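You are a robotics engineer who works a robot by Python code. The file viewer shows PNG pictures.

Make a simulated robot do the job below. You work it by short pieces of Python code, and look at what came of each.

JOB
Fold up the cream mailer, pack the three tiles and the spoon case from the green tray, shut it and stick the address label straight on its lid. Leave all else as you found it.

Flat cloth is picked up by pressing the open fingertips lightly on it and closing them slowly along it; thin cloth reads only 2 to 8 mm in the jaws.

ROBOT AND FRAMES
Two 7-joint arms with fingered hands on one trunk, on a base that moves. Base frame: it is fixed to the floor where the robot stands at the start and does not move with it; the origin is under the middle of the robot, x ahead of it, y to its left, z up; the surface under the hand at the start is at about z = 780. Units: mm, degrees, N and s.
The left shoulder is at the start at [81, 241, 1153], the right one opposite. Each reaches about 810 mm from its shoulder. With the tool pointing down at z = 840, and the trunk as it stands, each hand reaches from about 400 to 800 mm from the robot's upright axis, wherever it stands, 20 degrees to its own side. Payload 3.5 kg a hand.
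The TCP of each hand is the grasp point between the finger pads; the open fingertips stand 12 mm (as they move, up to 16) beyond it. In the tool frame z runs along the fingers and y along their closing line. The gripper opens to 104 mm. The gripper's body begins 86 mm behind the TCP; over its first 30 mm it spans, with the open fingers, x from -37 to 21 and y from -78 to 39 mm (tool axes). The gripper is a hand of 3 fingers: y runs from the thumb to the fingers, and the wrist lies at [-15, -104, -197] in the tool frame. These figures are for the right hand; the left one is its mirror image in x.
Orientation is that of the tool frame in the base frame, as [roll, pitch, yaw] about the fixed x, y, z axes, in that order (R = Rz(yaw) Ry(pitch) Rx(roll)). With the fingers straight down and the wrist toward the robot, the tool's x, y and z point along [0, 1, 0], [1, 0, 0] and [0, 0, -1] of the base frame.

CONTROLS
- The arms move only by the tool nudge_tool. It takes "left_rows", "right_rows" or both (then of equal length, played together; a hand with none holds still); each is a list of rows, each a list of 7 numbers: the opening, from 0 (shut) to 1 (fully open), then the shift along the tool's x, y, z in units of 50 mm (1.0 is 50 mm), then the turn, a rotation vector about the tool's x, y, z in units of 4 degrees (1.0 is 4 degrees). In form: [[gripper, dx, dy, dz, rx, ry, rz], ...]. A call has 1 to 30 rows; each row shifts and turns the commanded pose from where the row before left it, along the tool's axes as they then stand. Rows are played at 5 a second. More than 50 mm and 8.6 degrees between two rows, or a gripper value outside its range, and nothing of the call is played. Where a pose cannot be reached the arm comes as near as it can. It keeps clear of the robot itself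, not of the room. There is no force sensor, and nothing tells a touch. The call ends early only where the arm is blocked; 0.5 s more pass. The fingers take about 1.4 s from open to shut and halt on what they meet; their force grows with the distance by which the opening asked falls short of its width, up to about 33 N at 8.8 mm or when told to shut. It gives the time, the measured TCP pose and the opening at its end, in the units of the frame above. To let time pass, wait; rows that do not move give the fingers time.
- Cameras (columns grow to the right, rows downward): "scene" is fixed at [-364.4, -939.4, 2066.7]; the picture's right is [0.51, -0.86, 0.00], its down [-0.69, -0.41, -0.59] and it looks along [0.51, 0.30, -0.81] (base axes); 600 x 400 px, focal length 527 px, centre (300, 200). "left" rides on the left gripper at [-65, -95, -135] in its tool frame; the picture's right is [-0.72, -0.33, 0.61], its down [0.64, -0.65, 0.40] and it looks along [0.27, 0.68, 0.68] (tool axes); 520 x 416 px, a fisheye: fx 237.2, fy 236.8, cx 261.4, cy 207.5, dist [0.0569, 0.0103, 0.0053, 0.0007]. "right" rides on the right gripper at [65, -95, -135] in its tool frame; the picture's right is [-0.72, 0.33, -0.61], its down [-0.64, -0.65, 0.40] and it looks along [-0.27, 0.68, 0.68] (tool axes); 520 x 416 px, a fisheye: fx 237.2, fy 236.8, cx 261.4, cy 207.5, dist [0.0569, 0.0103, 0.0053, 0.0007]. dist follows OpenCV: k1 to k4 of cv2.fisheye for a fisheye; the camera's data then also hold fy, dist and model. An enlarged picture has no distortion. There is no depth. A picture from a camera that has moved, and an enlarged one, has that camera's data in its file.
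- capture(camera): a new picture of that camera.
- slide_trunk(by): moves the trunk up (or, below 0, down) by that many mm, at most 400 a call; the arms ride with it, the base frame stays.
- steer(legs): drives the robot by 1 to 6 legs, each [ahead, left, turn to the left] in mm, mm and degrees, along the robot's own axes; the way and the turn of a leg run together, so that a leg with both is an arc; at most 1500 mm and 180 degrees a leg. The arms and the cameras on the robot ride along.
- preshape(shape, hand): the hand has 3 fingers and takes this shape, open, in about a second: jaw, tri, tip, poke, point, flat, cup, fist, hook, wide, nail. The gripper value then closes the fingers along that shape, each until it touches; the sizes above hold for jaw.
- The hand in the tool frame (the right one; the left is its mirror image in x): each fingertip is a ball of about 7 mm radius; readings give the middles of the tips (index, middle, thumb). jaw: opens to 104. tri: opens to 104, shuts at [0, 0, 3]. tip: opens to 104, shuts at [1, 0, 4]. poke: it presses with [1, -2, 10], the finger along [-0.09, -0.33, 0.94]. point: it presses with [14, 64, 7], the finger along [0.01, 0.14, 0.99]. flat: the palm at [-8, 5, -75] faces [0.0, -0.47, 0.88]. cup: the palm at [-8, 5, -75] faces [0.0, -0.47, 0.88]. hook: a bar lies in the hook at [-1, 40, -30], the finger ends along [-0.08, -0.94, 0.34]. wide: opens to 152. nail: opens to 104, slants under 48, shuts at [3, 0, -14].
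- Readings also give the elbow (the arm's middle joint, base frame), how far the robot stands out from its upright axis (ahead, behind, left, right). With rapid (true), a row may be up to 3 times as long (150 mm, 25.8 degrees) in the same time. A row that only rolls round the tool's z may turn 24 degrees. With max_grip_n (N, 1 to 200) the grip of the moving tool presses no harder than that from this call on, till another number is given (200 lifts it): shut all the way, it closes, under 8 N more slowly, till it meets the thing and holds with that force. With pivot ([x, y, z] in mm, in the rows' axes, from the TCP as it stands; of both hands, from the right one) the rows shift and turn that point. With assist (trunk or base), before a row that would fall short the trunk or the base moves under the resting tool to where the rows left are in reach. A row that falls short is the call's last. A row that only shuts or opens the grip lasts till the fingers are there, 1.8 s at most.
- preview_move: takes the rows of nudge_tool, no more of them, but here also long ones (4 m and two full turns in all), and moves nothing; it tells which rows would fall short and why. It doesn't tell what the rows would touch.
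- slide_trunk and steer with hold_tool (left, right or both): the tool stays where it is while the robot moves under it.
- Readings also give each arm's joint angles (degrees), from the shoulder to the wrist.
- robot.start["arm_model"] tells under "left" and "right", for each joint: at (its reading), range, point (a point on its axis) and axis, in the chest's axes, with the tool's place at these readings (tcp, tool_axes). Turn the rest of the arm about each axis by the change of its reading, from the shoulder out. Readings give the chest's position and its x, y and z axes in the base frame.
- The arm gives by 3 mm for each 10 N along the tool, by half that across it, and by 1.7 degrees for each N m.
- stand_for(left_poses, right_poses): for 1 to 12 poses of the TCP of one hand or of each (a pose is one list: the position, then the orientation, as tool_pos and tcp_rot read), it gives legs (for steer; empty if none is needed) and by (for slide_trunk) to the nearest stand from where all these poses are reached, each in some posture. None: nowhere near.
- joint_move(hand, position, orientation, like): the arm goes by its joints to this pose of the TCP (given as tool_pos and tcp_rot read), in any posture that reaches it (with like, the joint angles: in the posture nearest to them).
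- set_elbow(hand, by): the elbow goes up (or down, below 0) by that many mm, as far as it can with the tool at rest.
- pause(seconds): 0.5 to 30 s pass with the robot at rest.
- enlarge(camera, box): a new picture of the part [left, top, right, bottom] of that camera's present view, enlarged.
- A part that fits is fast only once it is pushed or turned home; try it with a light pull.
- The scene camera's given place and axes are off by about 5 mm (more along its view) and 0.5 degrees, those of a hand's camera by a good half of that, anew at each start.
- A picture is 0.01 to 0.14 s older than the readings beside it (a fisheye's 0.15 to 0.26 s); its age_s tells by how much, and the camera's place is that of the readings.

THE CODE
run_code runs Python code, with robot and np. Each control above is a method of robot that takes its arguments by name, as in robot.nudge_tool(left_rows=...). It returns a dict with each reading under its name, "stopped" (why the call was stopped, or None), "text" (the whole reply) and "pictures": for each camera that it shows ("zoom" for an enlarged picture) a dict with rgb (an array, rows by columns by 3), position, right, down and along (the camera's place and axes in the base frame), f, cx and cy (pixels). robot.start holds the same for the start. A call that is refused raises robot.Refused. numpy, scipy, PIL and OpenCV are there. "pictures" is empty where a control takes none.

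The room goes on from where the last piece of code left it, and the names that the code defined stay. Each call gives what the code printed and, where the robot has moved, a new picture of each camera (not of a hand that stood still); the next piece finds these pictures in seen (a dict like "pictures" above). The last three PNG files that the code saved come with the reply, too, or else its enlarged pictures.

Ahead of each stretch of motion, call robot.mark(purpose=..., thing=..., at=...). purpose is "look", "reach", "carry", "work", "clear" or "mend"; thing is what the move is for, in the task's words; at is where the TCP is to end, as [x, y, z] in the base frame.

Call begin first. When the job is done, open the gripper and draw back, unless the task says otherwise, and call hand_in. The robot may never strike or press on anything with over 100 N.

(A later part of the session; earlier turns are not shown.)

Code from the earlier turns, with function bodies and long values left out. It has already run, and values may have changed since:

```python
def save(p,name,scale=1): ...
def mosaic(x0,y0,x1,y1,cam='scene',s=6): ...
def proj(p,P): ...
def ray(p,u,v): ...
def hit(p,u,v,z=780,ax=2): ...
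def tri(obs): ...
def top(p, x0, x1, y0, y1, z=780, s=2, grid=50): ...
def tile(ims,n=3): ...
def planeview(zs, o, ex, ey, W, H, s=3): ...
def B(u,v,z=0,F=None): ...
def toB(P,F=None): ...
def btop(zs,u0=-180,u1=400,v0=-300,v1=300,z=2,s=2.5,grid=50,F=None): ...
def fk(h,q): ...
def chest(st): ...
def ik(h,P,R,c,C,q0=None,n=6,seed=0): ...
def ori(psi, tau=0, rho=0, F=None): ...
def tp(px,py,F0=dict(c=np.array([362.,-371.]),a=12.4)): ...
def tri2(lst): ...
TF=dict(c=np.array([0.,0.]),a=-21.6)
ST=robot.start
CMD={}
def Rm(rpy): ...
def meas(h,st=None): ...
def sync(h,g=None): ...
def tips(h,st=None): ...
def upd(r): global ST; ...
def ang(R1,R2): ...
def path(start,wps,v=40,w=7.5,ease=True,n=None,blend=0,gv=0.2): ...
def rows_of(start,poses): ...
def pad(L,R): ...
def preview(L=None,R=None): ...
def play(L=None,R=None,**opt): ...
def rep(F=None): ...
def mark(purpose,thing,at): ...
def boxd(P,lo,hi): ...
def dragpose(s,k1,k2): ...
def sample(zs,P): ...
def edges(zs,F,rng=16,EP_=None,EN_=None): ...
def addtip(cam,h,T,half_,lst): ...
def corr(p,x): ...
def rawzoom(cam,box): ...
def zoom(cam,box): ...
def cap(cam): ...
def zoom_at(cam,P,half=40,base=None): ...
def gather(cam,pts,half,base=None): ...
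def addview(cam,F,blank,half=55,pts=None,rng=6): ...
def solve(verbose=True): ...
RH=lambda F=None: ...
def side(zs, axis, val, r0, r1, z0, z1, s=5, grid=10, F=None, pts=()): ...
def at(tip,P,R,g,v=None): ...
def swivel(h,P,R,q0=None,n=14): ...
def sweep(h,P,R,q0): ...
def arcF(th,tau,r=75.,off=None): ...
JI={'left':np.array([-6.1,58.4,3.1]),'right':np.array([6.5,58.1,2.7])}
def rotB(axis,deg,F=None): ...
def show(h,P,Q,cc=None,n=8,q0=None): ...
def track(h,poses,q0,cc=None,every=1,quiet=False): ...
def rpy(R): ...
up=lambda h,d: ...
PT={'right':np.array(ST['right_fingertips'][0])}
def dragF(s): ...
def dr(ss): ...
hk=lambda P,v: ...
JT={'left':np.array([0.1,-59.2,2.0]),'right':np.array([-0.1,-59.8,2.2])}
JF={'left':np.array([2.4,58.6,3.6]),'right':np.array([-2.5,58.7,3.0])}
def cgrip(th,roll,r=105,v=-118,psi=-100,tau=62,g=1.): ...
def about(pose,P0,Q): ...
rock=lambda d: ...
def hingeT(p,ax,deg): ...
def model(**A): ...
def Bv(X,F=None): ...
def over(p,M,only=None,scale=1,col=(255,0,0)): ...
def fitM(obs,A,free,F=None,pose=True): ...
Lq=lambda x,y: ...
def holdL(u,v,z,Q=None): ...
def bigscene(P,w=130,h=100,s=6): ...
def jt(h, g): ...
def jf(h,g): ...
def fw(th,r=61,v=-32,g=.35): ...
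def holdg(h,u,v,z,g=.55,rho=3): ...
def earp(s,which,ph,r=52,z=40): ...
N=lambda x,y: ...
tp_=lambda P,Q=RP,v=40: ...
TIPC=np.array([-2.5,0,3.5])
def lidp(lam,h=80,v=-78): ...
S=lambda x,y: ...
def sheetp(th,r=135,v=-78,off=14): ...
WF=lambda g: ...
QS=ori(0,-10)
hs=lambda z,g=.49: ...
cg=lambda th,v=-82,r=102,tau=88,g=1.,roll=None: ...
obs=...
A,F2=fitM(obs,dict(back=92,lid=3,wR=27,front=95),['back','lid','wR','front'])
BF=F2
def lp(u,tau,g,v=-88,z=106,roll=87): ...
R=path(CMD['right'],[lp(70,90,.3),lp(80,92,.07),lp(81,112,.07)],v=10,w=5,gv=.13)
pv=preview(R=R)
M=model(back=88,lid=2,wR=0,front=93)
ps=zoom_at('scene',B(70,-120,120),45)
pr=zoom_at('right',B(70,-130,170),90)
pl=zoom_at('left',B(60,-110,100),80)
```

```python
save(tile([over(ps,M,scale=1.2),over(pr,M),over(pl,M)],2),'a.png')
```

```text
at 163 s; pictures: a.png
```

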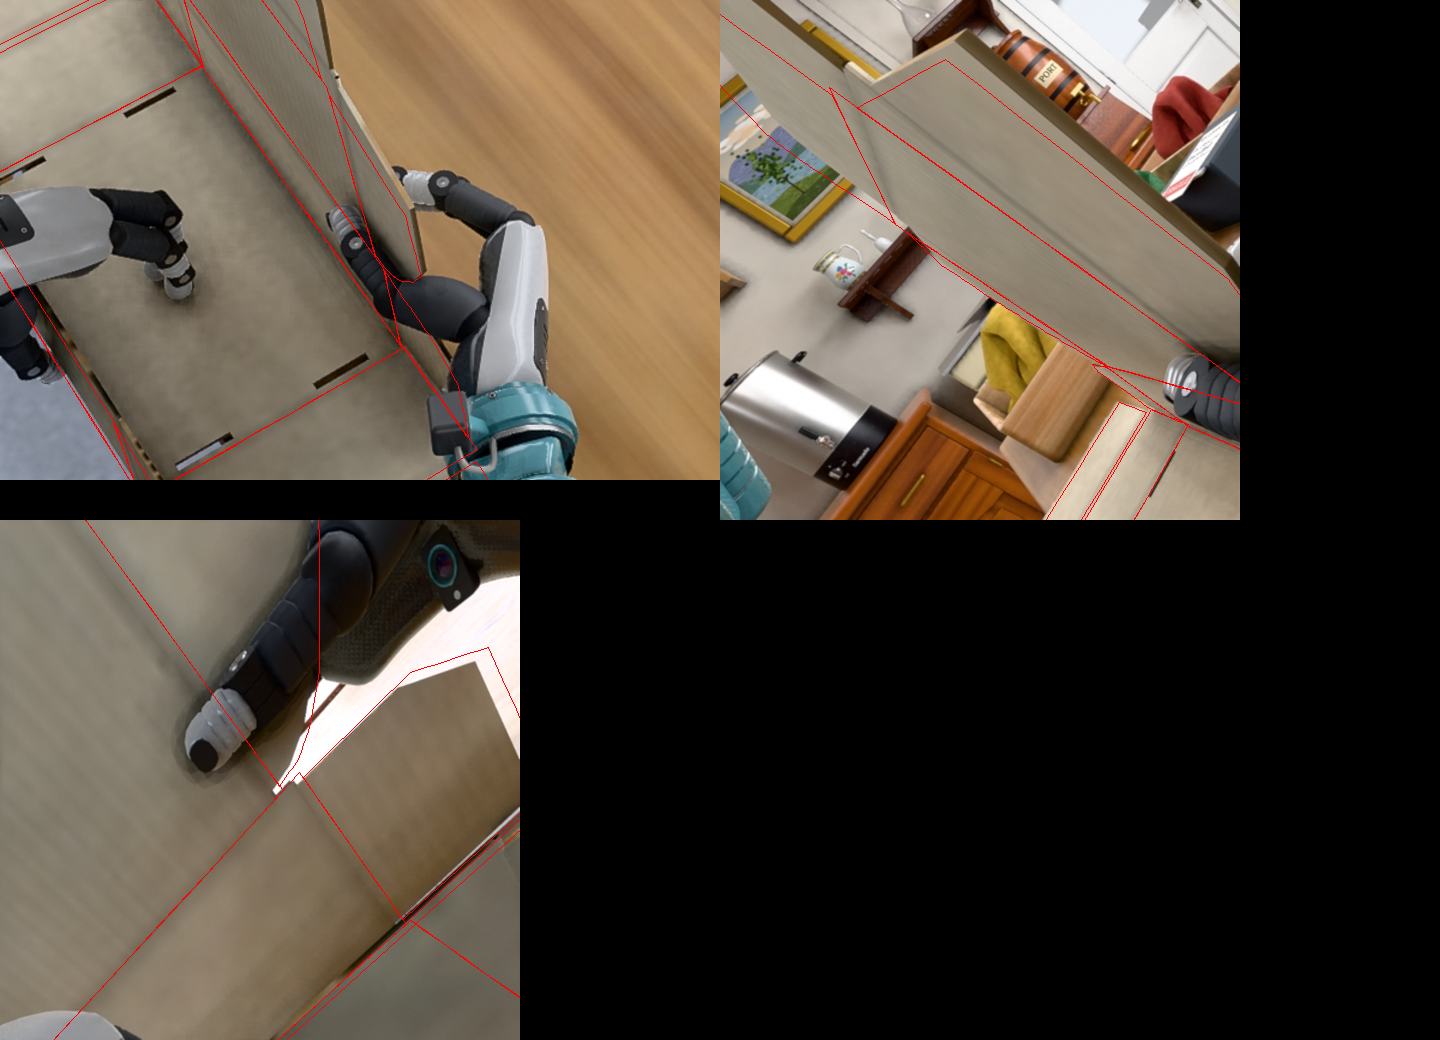

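```python
R=path(CMD['right'],[lp(86,115,.07),lp(85,104,.4),lp(90,100,.45,v=-200,z=110),(B(95,-250,105),rotB('v',-60)@ori(-90,100),.45)],v=30,w=5,gv=.12,blend=.4)
hs=lambda z,g=.47,v=38,u=-3:at(WF(g),B(u,v,z),QS,g)
n=len(R)
L=[CMD['left']]*5+path(CMD['left'],[hs(18,.5,-8)+(10,),hs(18,.5)+(18,),hs(3.5)+(7,)],blend=.3)
mark('clear','cream mailer lid wing',R[-1][0]);play(L=L,R=R,max_grip_n=200)
upd(robot.preshape(shape='point',hand='right'));CMD['right'][2]=1.
PT['right']=np.array([13.4,63.,-.5]);PT['left']=PT['right']*[-1,1,1]
def earp(s,which,ph,r=53,z=None):
    h='right' if s<0 else 'left';t=np.radians(ph);e=1 if which=='f' else -1
    psi=np.interp(ph,[0,90,130],[45,80,95]) if which=='f' else np.interp(ph,[0,60,130],[88,88,68])
    z=np.interp(ph,[0,80,130],[17,19,13]) if z is None else z
    u=e*(-77+r*np.sin(t)-9*np.cos(t));v=s*(113.6+r*np.cos(t)+9*np.sin(t))
    return at(PT[h],B(u,v,z),ori(-s*psi,-29),1.)
e0=earp(-1,'b',-10)
R=path(CMD['right'],[(e0[0]+B(3,-45,30)-B(0,0,0),e0[1],1.),e0+(18,)],blend=.7)
arc=[earp(-1,'b',t) for t in range(0,135,10)]
track('right',R+arc,ST['right_joint angles'],every=5)
pv=preview(R=R+arc);mark('reach','cream mailer right back ear',e0[0])
if 'every row' in pv['text']: play(R=R);rep()
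M=model(back=87,lid=2,wR=3,front=93)
ps=zoom_at('scene',B(20,-60,50),70);pr=zoom_at('right',B(60,-130,40),110)
save(tile([over(ps,M,scale=1.5),over(pr,M,scale=1.2)],2),'a.png')
```

```text
0 [32, 31, -5, 68, 107, -72, 30] 0.0 [ -59. -526.  143.]
5 [46, 28, -7, 45, 106, -85, -15] 0.0 [  -0. -507.  172.]
10 [65, 24, -13, 14, 99, -95, -63] 0.1 [  62. -485.  235.]
15 [64, 24, -16, 21, 95, -95, -93] 0.0 [  59. -484.  229.]
20 [55, 22, -17, 34, 94, -89, -102] 0.0 [  39. -474.  194.]
25 [42, 25, -15, 55, 95, -87, -93] 0.0 [ -10. -493.  155.]
30 [28, 26, -12, 78, 93, -77, -81] 0.0 [ -69. -500.  122.]
35 [17, 22, -12, 94, 81, -60, -66] 0.0 [-118. -481.   97.]
preview: every row is in reach
right fingertips at the last pose, as now bent (base frame): [[142.0, -266.0, 795.0], [94.0, -346.0, 806.0], [110.0, -290.0, 802.0]]
left tcpB [-47.   30.8   4.8] err [-1.5 -2.6  5.3] 1.3deg w 74.8 q [77, 22, -111, 123, 10, -96, 111]
   tips [[-3.8, 27.0, 9.1], [-5.3, 44.0, 10.7], [-88.7, 28.3, -7.7]] tool [[-6.0, 43.0, 4.2], [11.1, 42.7, 2.5], [-0.4, -43.4, 4.1]]
right tcpB [ 107.9 -219.   -13.7] err [1.3 0.5 0.3] 0.2deg w 0.0 q [55, 21, -16, 33, 92, -89, -103]
   tips [[95.7, -163.8, 17.2], [116.4, -253.4, 32.7], [90.6, -204.0, 24.8]] tool [[14.1, 62.9, -0.3], [-9.7, -7.1, -57.1], [17.8, 31.3, -26.6]]
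at 173 s; pictures: scene, right, left, a.png
```

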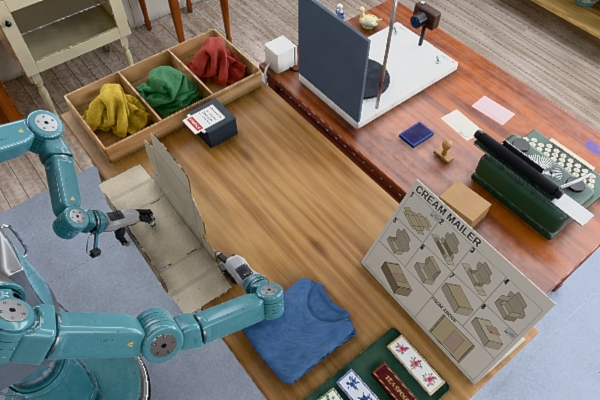

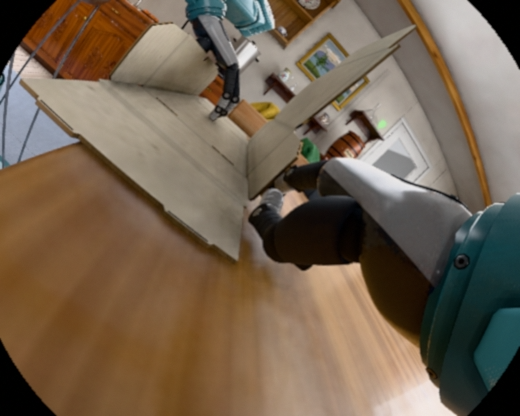

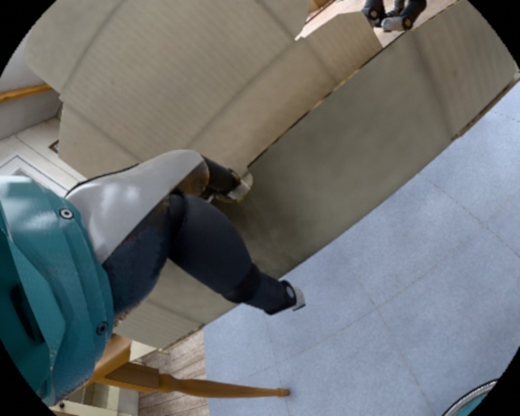

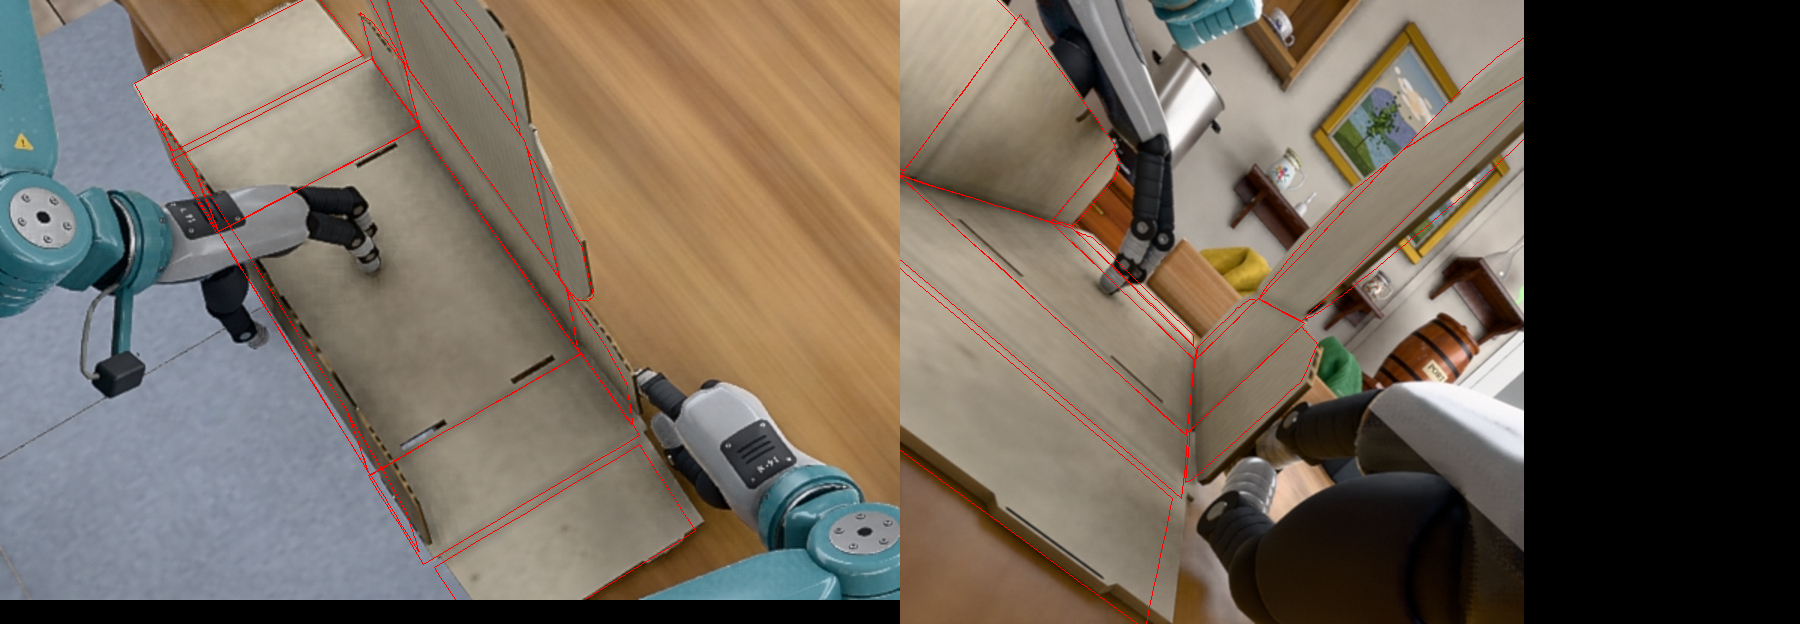

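```python
BF=dict(c=B(3,0)[:2],a=BF['a']+0.9)
R=[earp(-1,'b',t) for t in (-3,7,19,31,43,55,64)]
mark('work','cream mailer right back ear',earp(-1,'b',128)[0]);play(R=R);rep()
M=model(back=88,lid=2,wR=3,front=94,ebR=64)
ps=zoom_at('scene',B(20,-60,50),70);pl=zoom_at('left',B(50,-120,60),60)
save(tile([over(ps,M,scale=1.5),over(pl,M,scale=1.2)],2),'a.png')
```

```text
left tcpB [-49.5  31.4   5.2] err [-1.5 -2.8  5.7] 1.4deg w 74.8 q [77, 22, -111, 123, 10, -96, 111]
   tips [[-6.3, 26.9, 9.6], [-6.8, 43.1, 9.8], [-91.1, 29.5, -7.4]] tool [[-6.0, 43.0, 4.2], [10.2, 43.1, 4.0], [-0.4, -43.4, 4.1]]
right tcpB [  43.5 -202.   -11.4] err [-0.2 -1.5  1. ] 0.6deg w 96.2 q [36, 25, -12, 66, 94, -84, -88]
   tips [[32.7, -147.0, 18.0], [50.8, -236.6, 35.0], [26.3, -186.6, 27.0]] tool [[13.8, 61.7, 0.8], [-9.7, -7.1, -57.1], [17.8, 31.3, -26.6]]
at 175 s; pictures: scene, right, a.png
```

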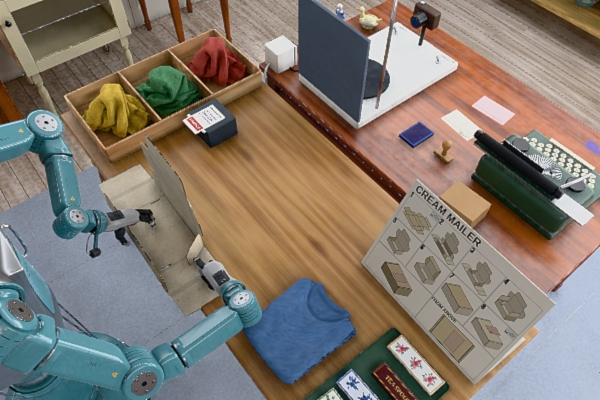

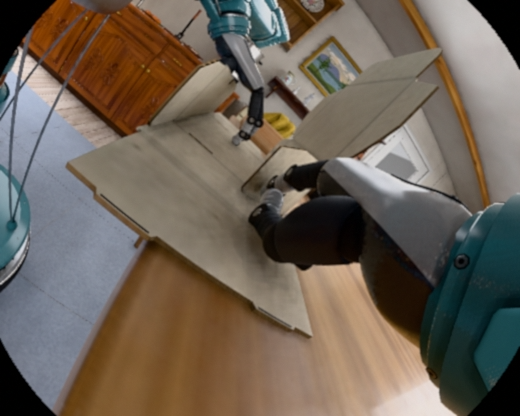

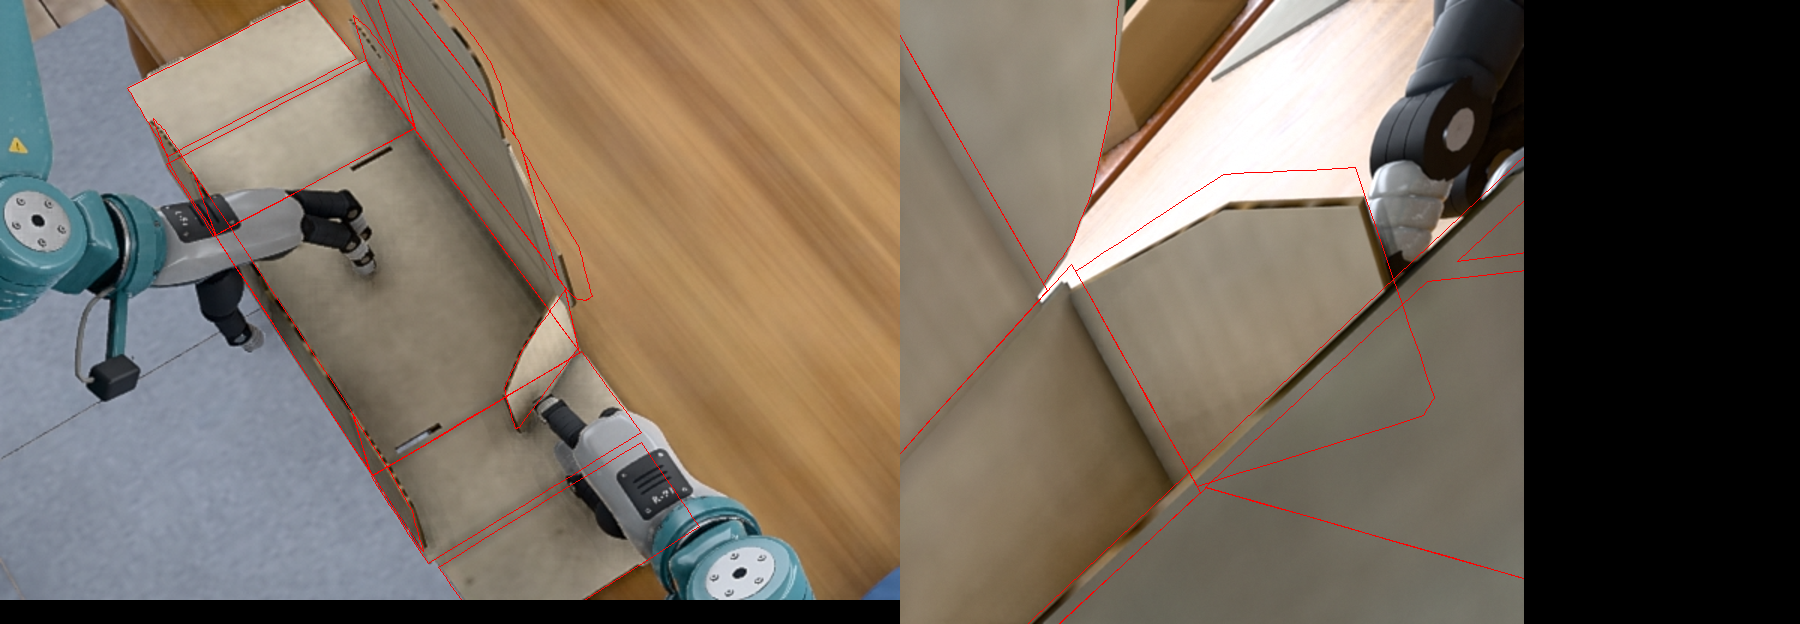

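```python
R=[earp(-1,'b',t) for t in (73,85,97,108,118,125,129,129)]+[earp(-1,'b',t,z=15) for t in (122,108,92,76)]
fp=lambda u,v,z,psi=102,sp=40:at(PT['right'],B(u,v,z),ori(psi,-25),1.,sp)
R+=path(R[-1],[fp(-8,-148,45,95),fp(-42,-122,60),fp(-58,-96,60,sp=20)],v=25,blend=.5)
play(R=R);rep()
M=model(back=88,lid=2,wR=3,front=94,ebR=90)
ps=zoom_at('scene',B(0,-60,50),60);pr=zoom_at('right',B(-40,-110,50),100)
save(tile([over(ps,M,scale=1.5),over(pr,M,scale=1.2)],2),'a.png')
```

```text
left tcpB [-49.4  31.4   5.1] err [-1.4 -2.7  5.6] 1.4deg w 74.8 q [78, 22, -111, 123, 10, -96, 111]
   tips [[-6.2, 26.9, 9.5], [-6.7, 43.1, 9.7], [-91.1, 29.6, -7.5]] tool [[-6.0, 43.0, 4.2], [10.2, 43.1, 4.0], [-0.4, -43.4, 4.1]]
right tcpB [ -34.3 -149.    33.5] err [-1.2 -0.2  0.6] 0.3deg w 96.2 q [32, 26, -17, 90, 92, -91, -75]
   tips [[-59.3, -96.8, 58.9], [-18.7, -177.1, 82.2], [-54.1, -137.3, 70.6]] tool [[13.8, 61.7, 0.8], [-9.7, -7.1, -57.1], [16.9, 29.8, -27.1]]
at 179 s; pictures: scene, right, a.png
```

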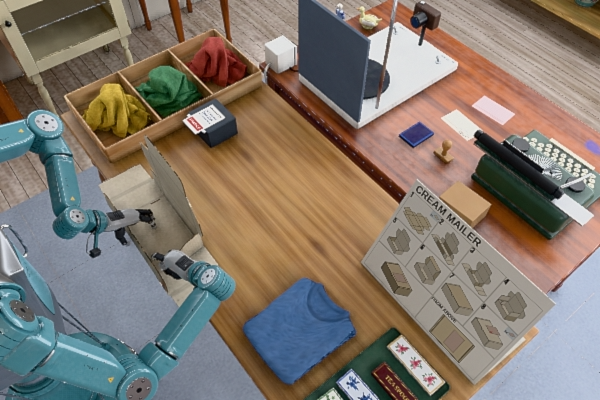

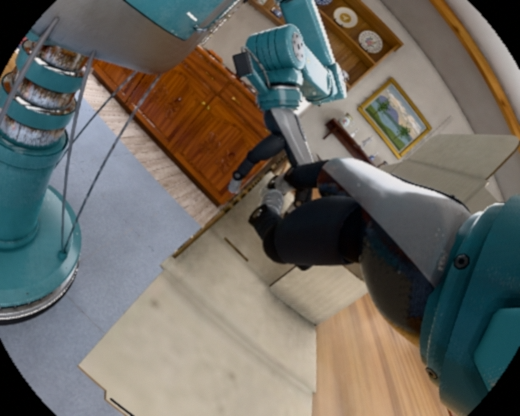

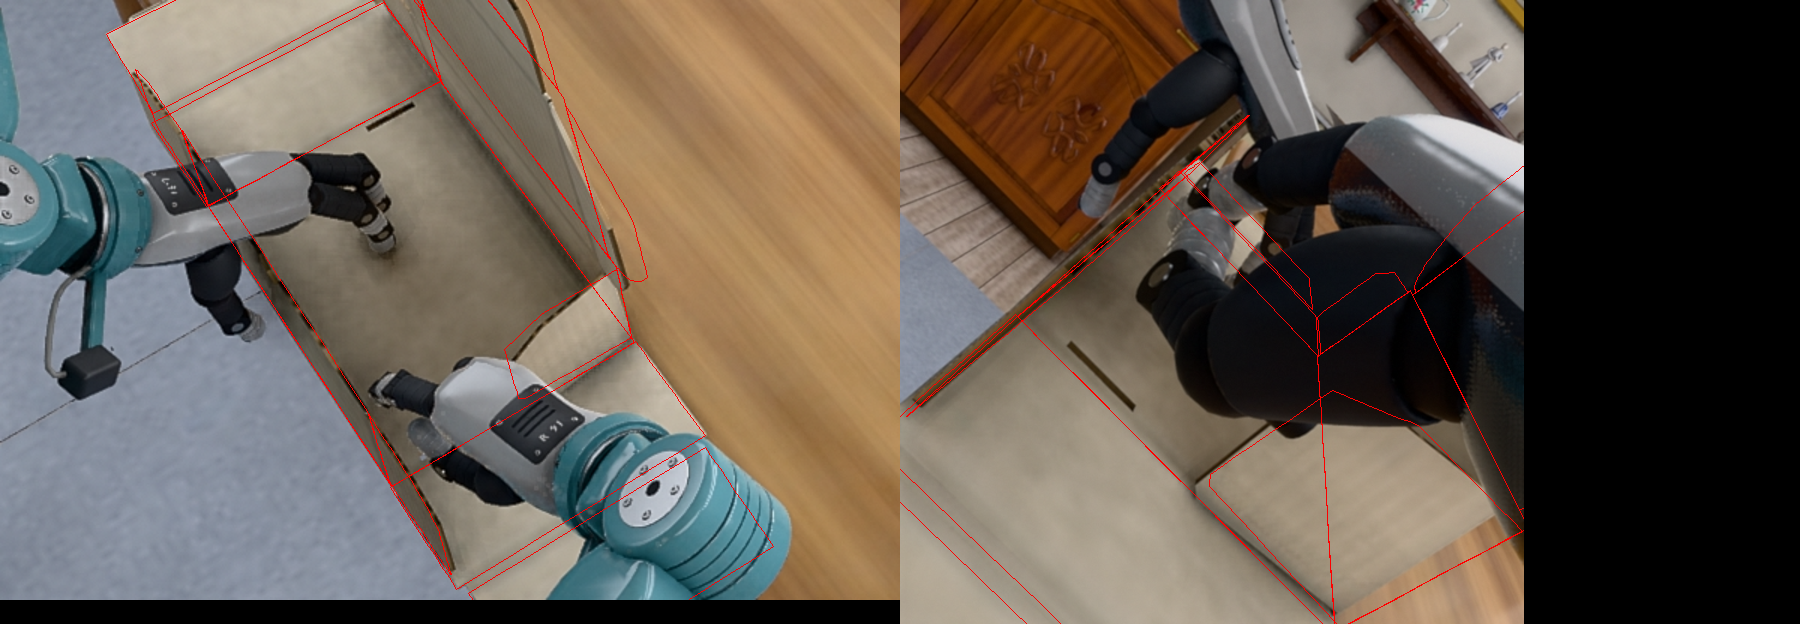

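```python
e0=earp(-1,'f',-16)
R=path(CMD['right'],[fp(-75,-97,60,sp=7),fp(-55,-135,62,100,25),fp(-60,-215,62,80),fp(-102,-208,35,55),e0+(20,)],blend=.35)
R+=[earp(-1,'f',t) for t in (-8,2,13,25,37,48)]
pv=preview(R=R+[earp(-1,'f',t) for t in (70,100,129)]);mark('work','cream mailer right front ear',earp(-1,'f',128)[0])
if 'every row' in pv['text']: play(R=R);rep()
M=model(back=91,lid=2,wR=3,front=89,ebR=88,efR=48)
ps=zoom_at('scene',B(0,-60,50),70);pl=zoom_at('left',B(-50,-120,40),70)
save(tile([over(ps,M,scale=1.5),over(pl,M,scale=1.2)],2),'a.png')
```

```text
preview: every row is in reach
right fingertips at the last pose, as now bent (base frame): [[89.0, -246.0, 791.0], [83.0, -337.0, 808.0], [73.0, -284.0, 800.0]]
left tcpB [-49.9  31.8   5.7] err [-1.9 -2.3  6.2] 1.5deg w 73.0 q [78, 22, -111, 123, 10, -96, 111]
   tips [[-6.7, 27.5, 10.1], [-6.4, 45.2, 10.2], [-92.1, 29.3, -5.3]] tool [[-6.0, 43.0, 4.2], [11.7, 44.0, 4.3], [-1.0, -43.6, 2.4]]
right tcpB [ -55.3 -211.4  -14.3] err [ 0.7 -0.5 -1.5] 0.4deg w 96.2 q [-2, 25, 4, 108, 85, -64, -69]
   tips [[-43.4, -155.3, 15.8], [-61.9, -246.1, 32.1], [-64.9, -192.3, 23.8]] tool [[14.1, 63.2, 0.7], [-9.7, -7.1, -57.1], [16.9, 29.8, -27.1]]
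at 183 s; pictures: scene, right, a.png
```

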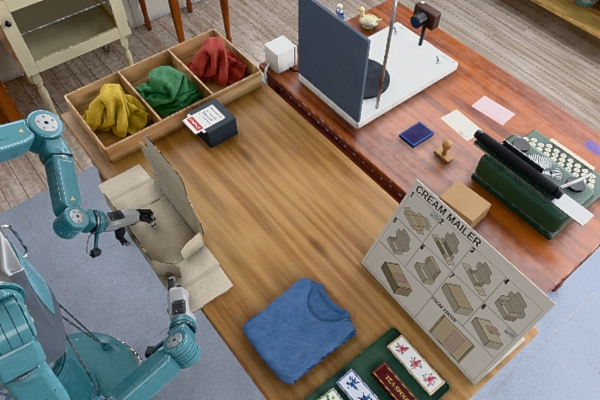

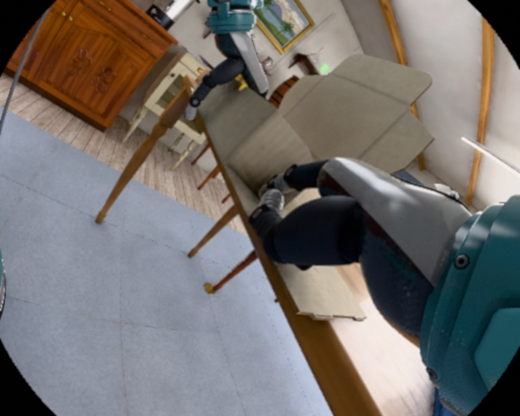

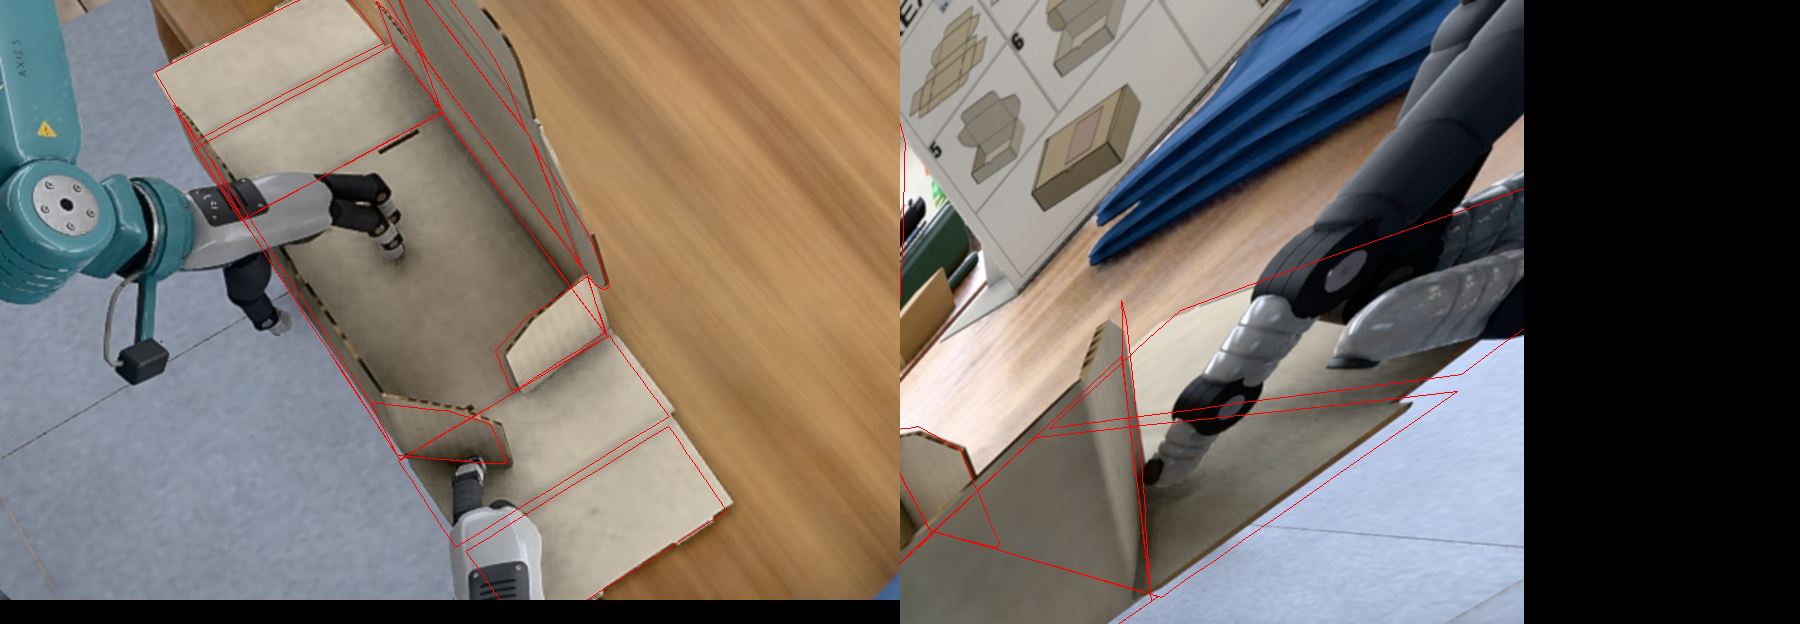

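```python
BF=dict(c=B(1.5,0)[:2],a=BF['a']+0.8)
R=[earp(-1,'f',t) for t in (59,72,85,98,110,120,128,133,134)]+[earp(-1,'f',t,z=15) for t in (126,112,96,80)]
# lid nudge: fingertip over the box, against the lid's right side
R+=path(R[-1],[fp(-15,-150,60,85),fp(20,-125,108,70),fp(55,-92,115,60,25),fp(77,-90,115,58,8),fp(40,-130,120,65,30),fp(-20,-190,110,65)],v=32,blend=.45)
pv=preview(R=R)
if 'every row' in pv['text']: play(R=R);rep()
M=model(back=87,lid=2,wR=3,front=90,ebR=85,efR=90)
ps=zoom_at('scene',B(0,-60,50),70);pr=zoom_at('right',B(0,-110,40),130)
save(tile([over(ps,M,scale=1.5),over(pr,M,scale=1.2)],2),'a.png')
```

```text
preview: every row is in reach
right fingertips at the last pose, as now bent (base frame): [[62.0, -346.0, 889.0], [13.0, -422.0, 911.0], [29.0, -371.0, 899.0]]
left tcpB [-49.9  32.8   6.4] err [-0.9 -2.1  6.9] 1.4deg w 72.2 q [78, 22, -111, 123, 10, -96, 111]
   tips [[-6.8, 27.6, 10.8], [-7.2, 43.9, 10.5], [-92.2, 30.9, -4.6]] tool [[-6.0, 43.0, 4.2], [10.3, 42.9, 4.5], [-1.0, -43.6, 2.4]]
right tcpB [ -33.2 -246.6   80.4] err [-1.4  0.7 -2.5] 0.5deg w 96.2 q [9, 35, 8, 114, 88, -74, -52]
   tips [[-21.7, -188.5, 106.7], [-37.9, -278.4, 129.1], [-42.2, -225.3, 117.5]] tool [[14.1, 63.2, 0.7], [-9.7, -7.1, -57.1], [16.9, 29.8, -27.1]]
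at 189 s; pictures: scene, right, a.png
```

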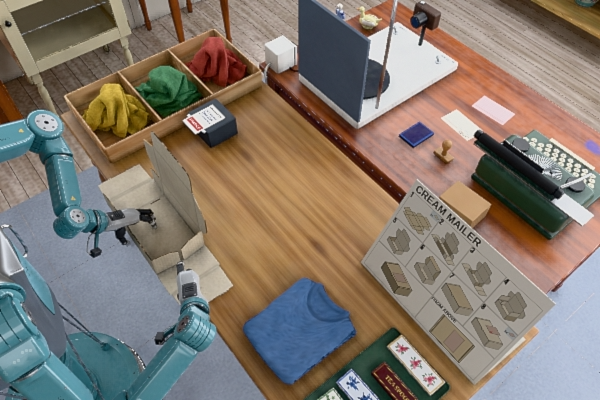

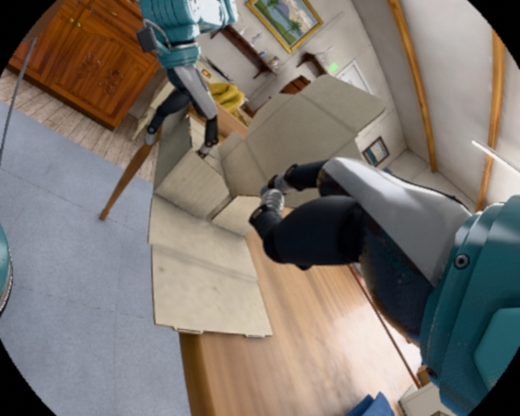

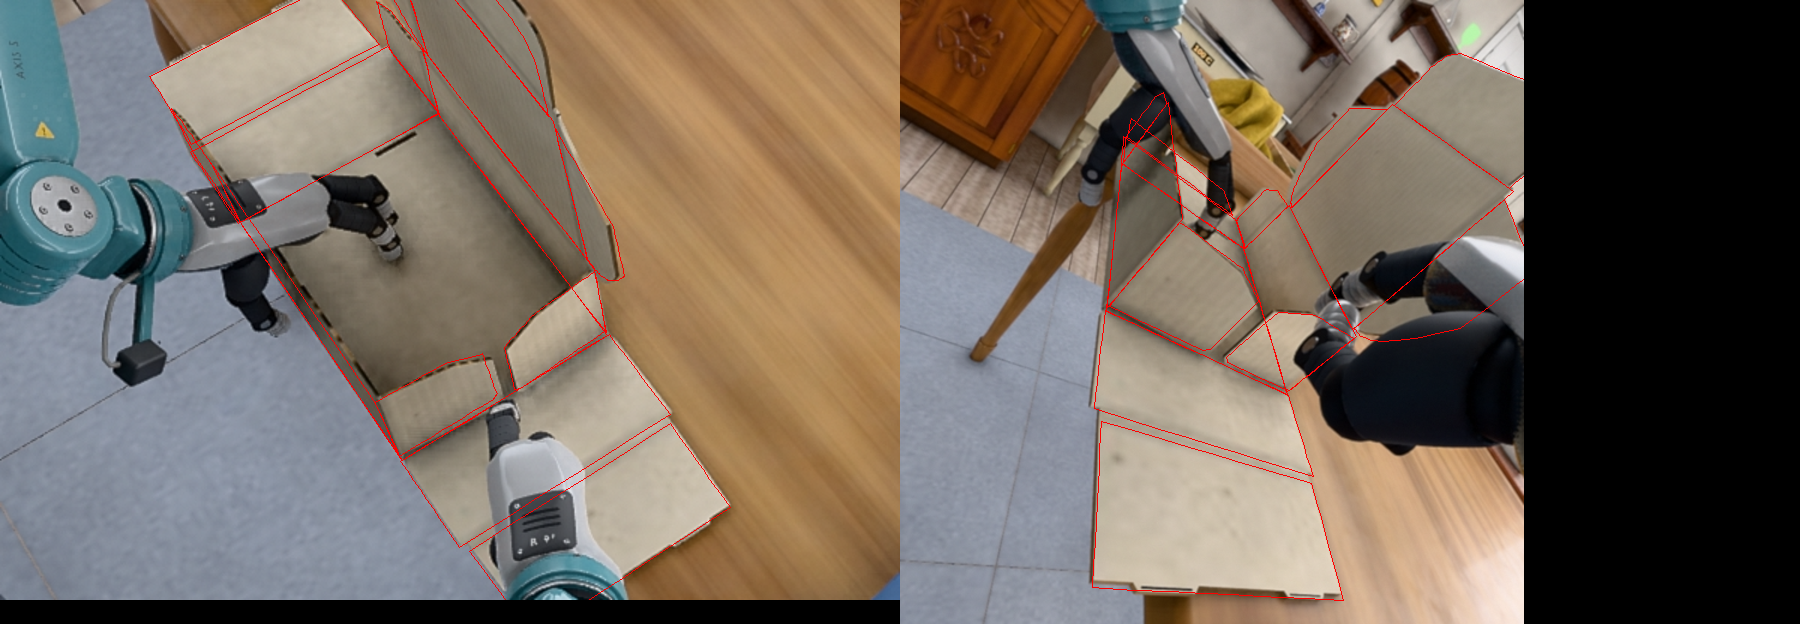

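```python
mark('reach','cream mailer right side wall',B(-57,-251,-27))
upd(robot.preshape(shape='jaw',hand='right'));CMD['right'][2]=1.
def sw(s,ga,r=137,g=.55):
    t=np.radians(ga);u=np.interp(ga,[0,10,25,45,65,86],[-57,-53,-40,-22,-11,-8]);psi=np.interp(ga,[0,10,25,45,65],[50,55,68,82,88])
    return at(jt('',g),B(u,s*(116+r*np.cos(t)),2+r*np.sin(t)),ori(-s*psi,-40),g)
s0=sw(-1,-11.5)
pre=(s0[0]+B(-38,-30,0)-B(0,0,0),s0[1],.55)
R=path(CMD['right'],[(pre[0]+[0,0,62],ori(52,-35),.6),pre+(22,),s0+(16,)],blend=.5)
arc=[sw(-1,t) for t in (-8,-2,5,13,22,31,40,49,58,66,74,80,84,86)]
track('right',R+arc,ST['right_joint angles'],every=4)
pv=preview(R=R+arc)
if 'every row' in pv['text']:
    play(R=R); mark('work','cream mailer right side wall',arc[-1][0]);play(R=arc[:6]);rep()
M=model(back=87,lid=2,wR=3,front=91,ebR=87,efR=90,sR=38)
ps=zoom_at('scene',B(0,-120,50),70);pl=zoom_at('left',B(-20,-180,50),70)
save(tile([over(ps,M,scale=1.5),over(pl,M,scale=1.2)],2),'a.png')
```

```text
0 [5, 34, 11, 117, 88, -72, -53] 0.0 [-175. -541.  122.]
4 [-13, 18, 21, 115, 94, -64, -73] 0.0 [-266. -475.  100.]
8 [-7, 15, 16, 108, 91, -61, -76] 0.0 [-238. -456.   86.]
12 [-5, 18, 16, 113, 90, -63, -68] 0.0 [-225. -472.   89.]
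16 [19, 27, 5, 104, 101, -82, -64] 0.0 [-110. -510.  112.]
20 [32, 23, -6, 101, 99, -85, -57] 0.0 [ -47. -483.  124.]
23 [34, 20, -9, 102, 96, -82, -55] 0.0 [ -40. -469.  123.]
preview: every row is in reach
right fingertips at the last pose, as now bent (base frame): [[121.0, -222.0, 979.0], [137.0, -228.0, 979.0], [90.0, -307.0, 904.0]]
left tcpB [-49.9  33.    6.5] err [-0.9 -1.9  7. ] 1.5deg w 72.2 q [77, 22, -111, 122, 10, -96, 111]
   tips [[-6.8, 27.9, 10.9], [-7.1, 45.3, 10.6], [-92.1, 31.1, -4.5]] tool [[-6.0, 43.0, 4.2], [11.4, 43.0, 4.6], [-1.0, -43.6, 2.4]]
right tcpB [ -26.4 -207.9   97.6] err [ 0.3  0.8 -0.5] 0.4deg w 61.0 q [12, 28, 7, 107, 99, -76, -65]
   tips [[-23.5, -178.4, 116.6], [-7.0, -182.3, 118.0], [-34.1, -233.2, 70.0]] tool [[6.2, 34.4, 4.0], [-10.7, 36.3, 3.8], [-0.2, -38.0, 4.2]]
at 195 s; pictures: scene, right, a.png
```

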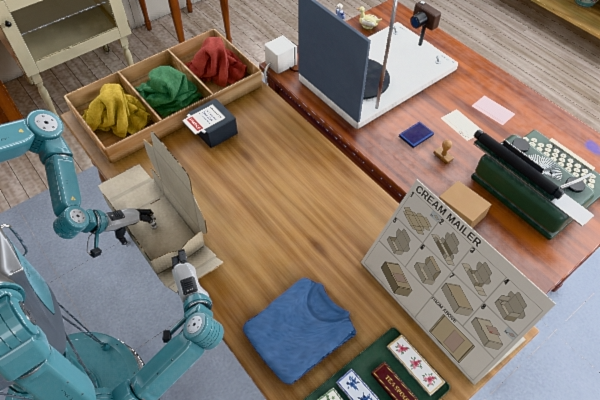

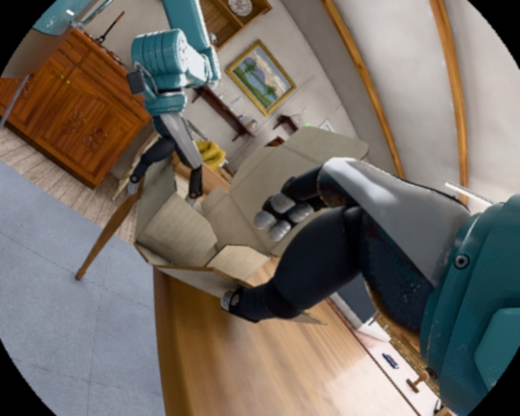

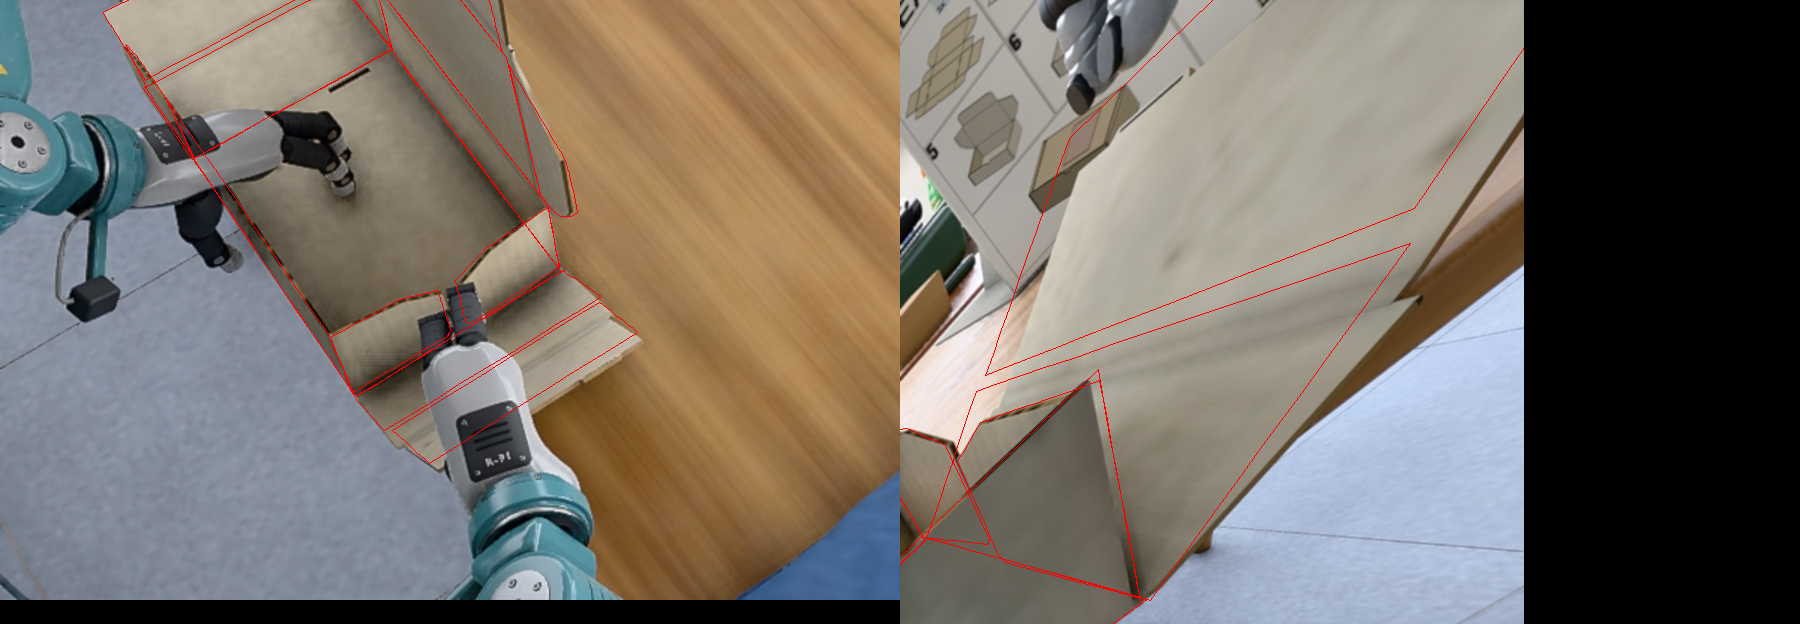

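```python
print(BF); print(rep(BF))
print(len(arc)); print(arc[6])
print(JI,JT,JF,PT,TIPC)
```

```text
{'c': array([ 152.44235762, -177.68801391]), 'a': np.float64(-22.200072703434515)}
left tcpB [-49.9  33.    6.5] err [-0.9 -1.9  7. ] 1.5deg w 72.2 q [77, 22, -111, 122, 10, -96, 111]
   tips [[-6.8, 27.9, 10.9], [-7.1, 45.3, 10.6], [-92.1, 31.1, -4.5]] tool [[-6.0, 43.0, 4.2], [11.4, 43.0, 4.6], [-1.0, -43.6, 2.4]]
right tcpB [ -26.4 -207.9   97.6] err [ 0.3  0.8 -0.5] 0.4deg w 61.0 q [12, 28, 7, 107, 99, -76, -65]
   tips [[-23.5, -178.4, 116.6], [-7.0, -182.3, 118.0], [-34.1, -233.2, 70.0]] tool [[6.2, 34.4, 4.0], [-10.7, 36.3, 3.8], [-0.2, -38.0, 4.2]]
None
14
(array([  58.85097431, -350.61116737,  895.58443053]), array([[-0.83195342,  0.4250363 ,  0.3566478 ],
       [ 0.55484548,  0.63731329,  0.53476935],
       [ 0.        ,  0.64278761, -0.76604444]]), 0.55)
{'left': array([-6.1, 58.4,  3.1]), 'right': array([ 6.5, 58.1,  2.7])} {'left': array([  0.1, -59.2,   2. ]), 'right': array([ -0.1, -59.8,   2.2])} {'left': array([ 2.4, 58.6,  3.6]), 'right': array([-2.5, 58.7,  3. ])} {'right': array([13.4, 63. , -0.5]), 'left': array([-13.4,  63. ,  -0.5])} [-2.5  0.   3.5]
at 195 s; pictures: none, as the robot has not moved
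```

```python
mark('work','right side wall of the mailer',arc[-1][0])
r=play(R=arc[6:])
rep(BF)
zs=bigscene(B(0,-80,60),w=150,h=120,s=6) 
pr=cap('right');pl=cap('left')
M=model(front=91,back=87,lid=2,efR=89,ebR=89,sR=86,iR=0)
save(over(zs,M),'a.png')
save(tile([over(pr,M,scale=1.8),over(pl,M,scale=1.8)],2),'b.png')
```

```text
left tcpB [-50.   32.5   6.6] err [-1.  -2.3  7.1] 1.5deg w 72.2 q [77, 22, -111, 122, 10, -95, 111]
   tips [[-6.9, 27.5, 11.0], [-7.2, 44.9, 10.7], [-92.2, 30.6, -4.4]] tool [[-6.0, 43.0, 4.2], [11.4, 43.0, 4.6], [-1.0, -43.6, 2.4]]
right tcpB [  -6.8 -101.1  163.7] err [ 0.3 -1.5 -0.5] 0.2deg w 56.5 q [34, 22, -10, 102, 97, -80, -55]
   tips [[-12.0, -72.0, 182.8], [5.0, -71.3, 184.2], [-7.6, -127.0, 137.8]] tool [[6.2, 34.4, 4.0], [-10.7, 36.3, 3.8], [0.0, -36.5, 3.1]]
at 197 s; pictures: scene, right, a.png, b.png
```

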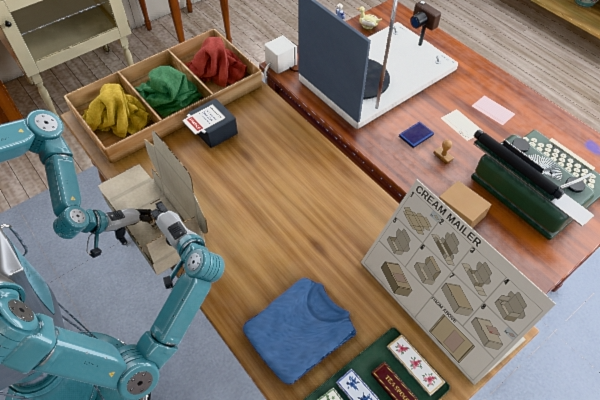

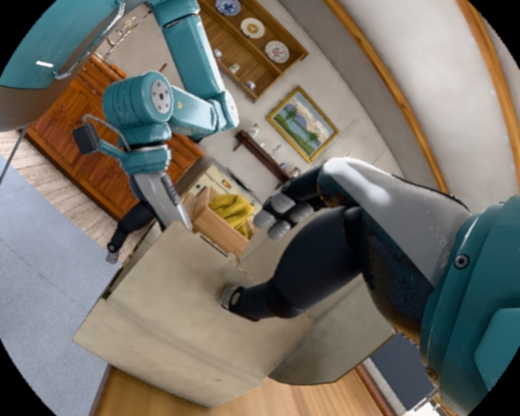

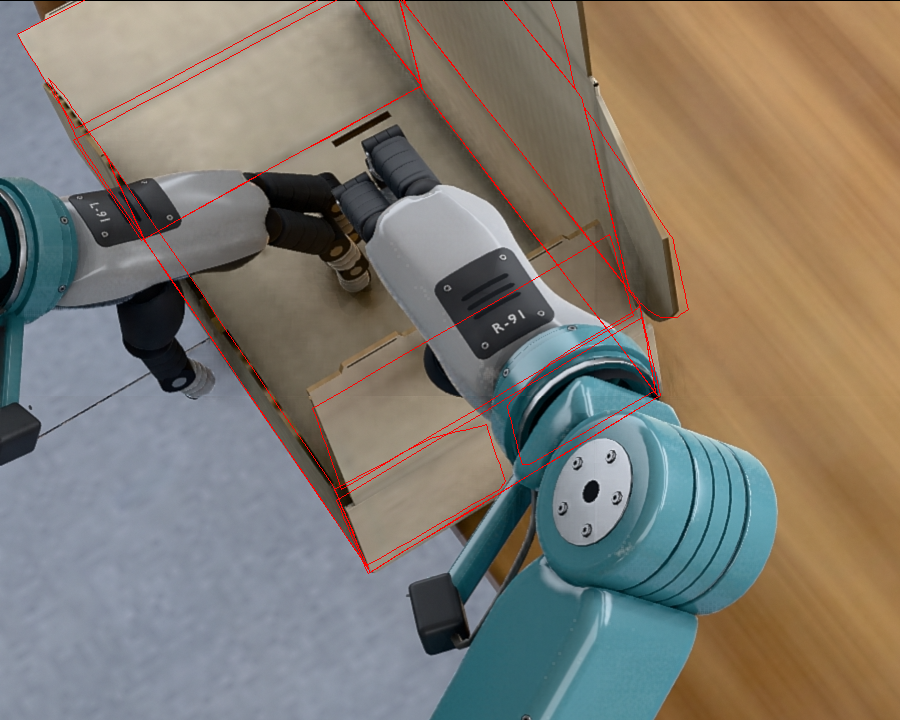

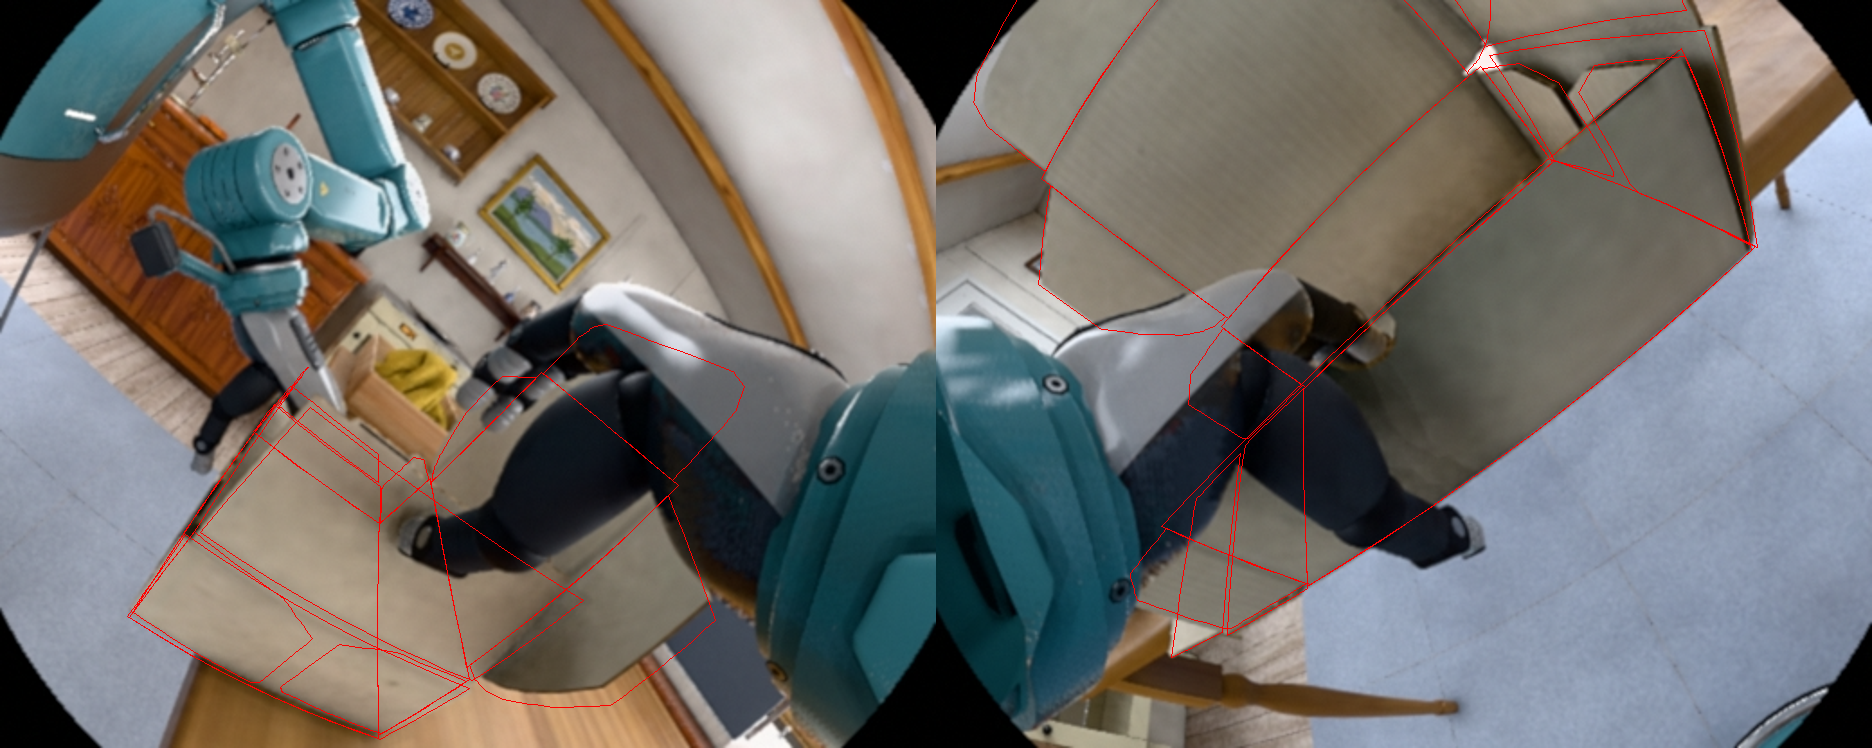

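```python
z1=zoom_at('left',B(-75,-115,110),50);z2=zoom_at('right',B(-75,-115,95),70);z3=zoom_at('scene',B(-70,-110,100),25)
ims=[]
for (s_,i_) in ((84,8),):
    M=model(front=91,back=87,lid=2,efR=89,ebR=89,sR=s_,iR=i_)
    ims+=[over(z,M,only=['sR','iR','front']) for z in (z1,z2,z3)]
print([i.shape for i in ims])
save(tile(ims,3),'a.png')
```

```text
[(520, 520, 3), (520, 520, 3), (400, 600, 3)]
at 197 s; pictures: a.png
```

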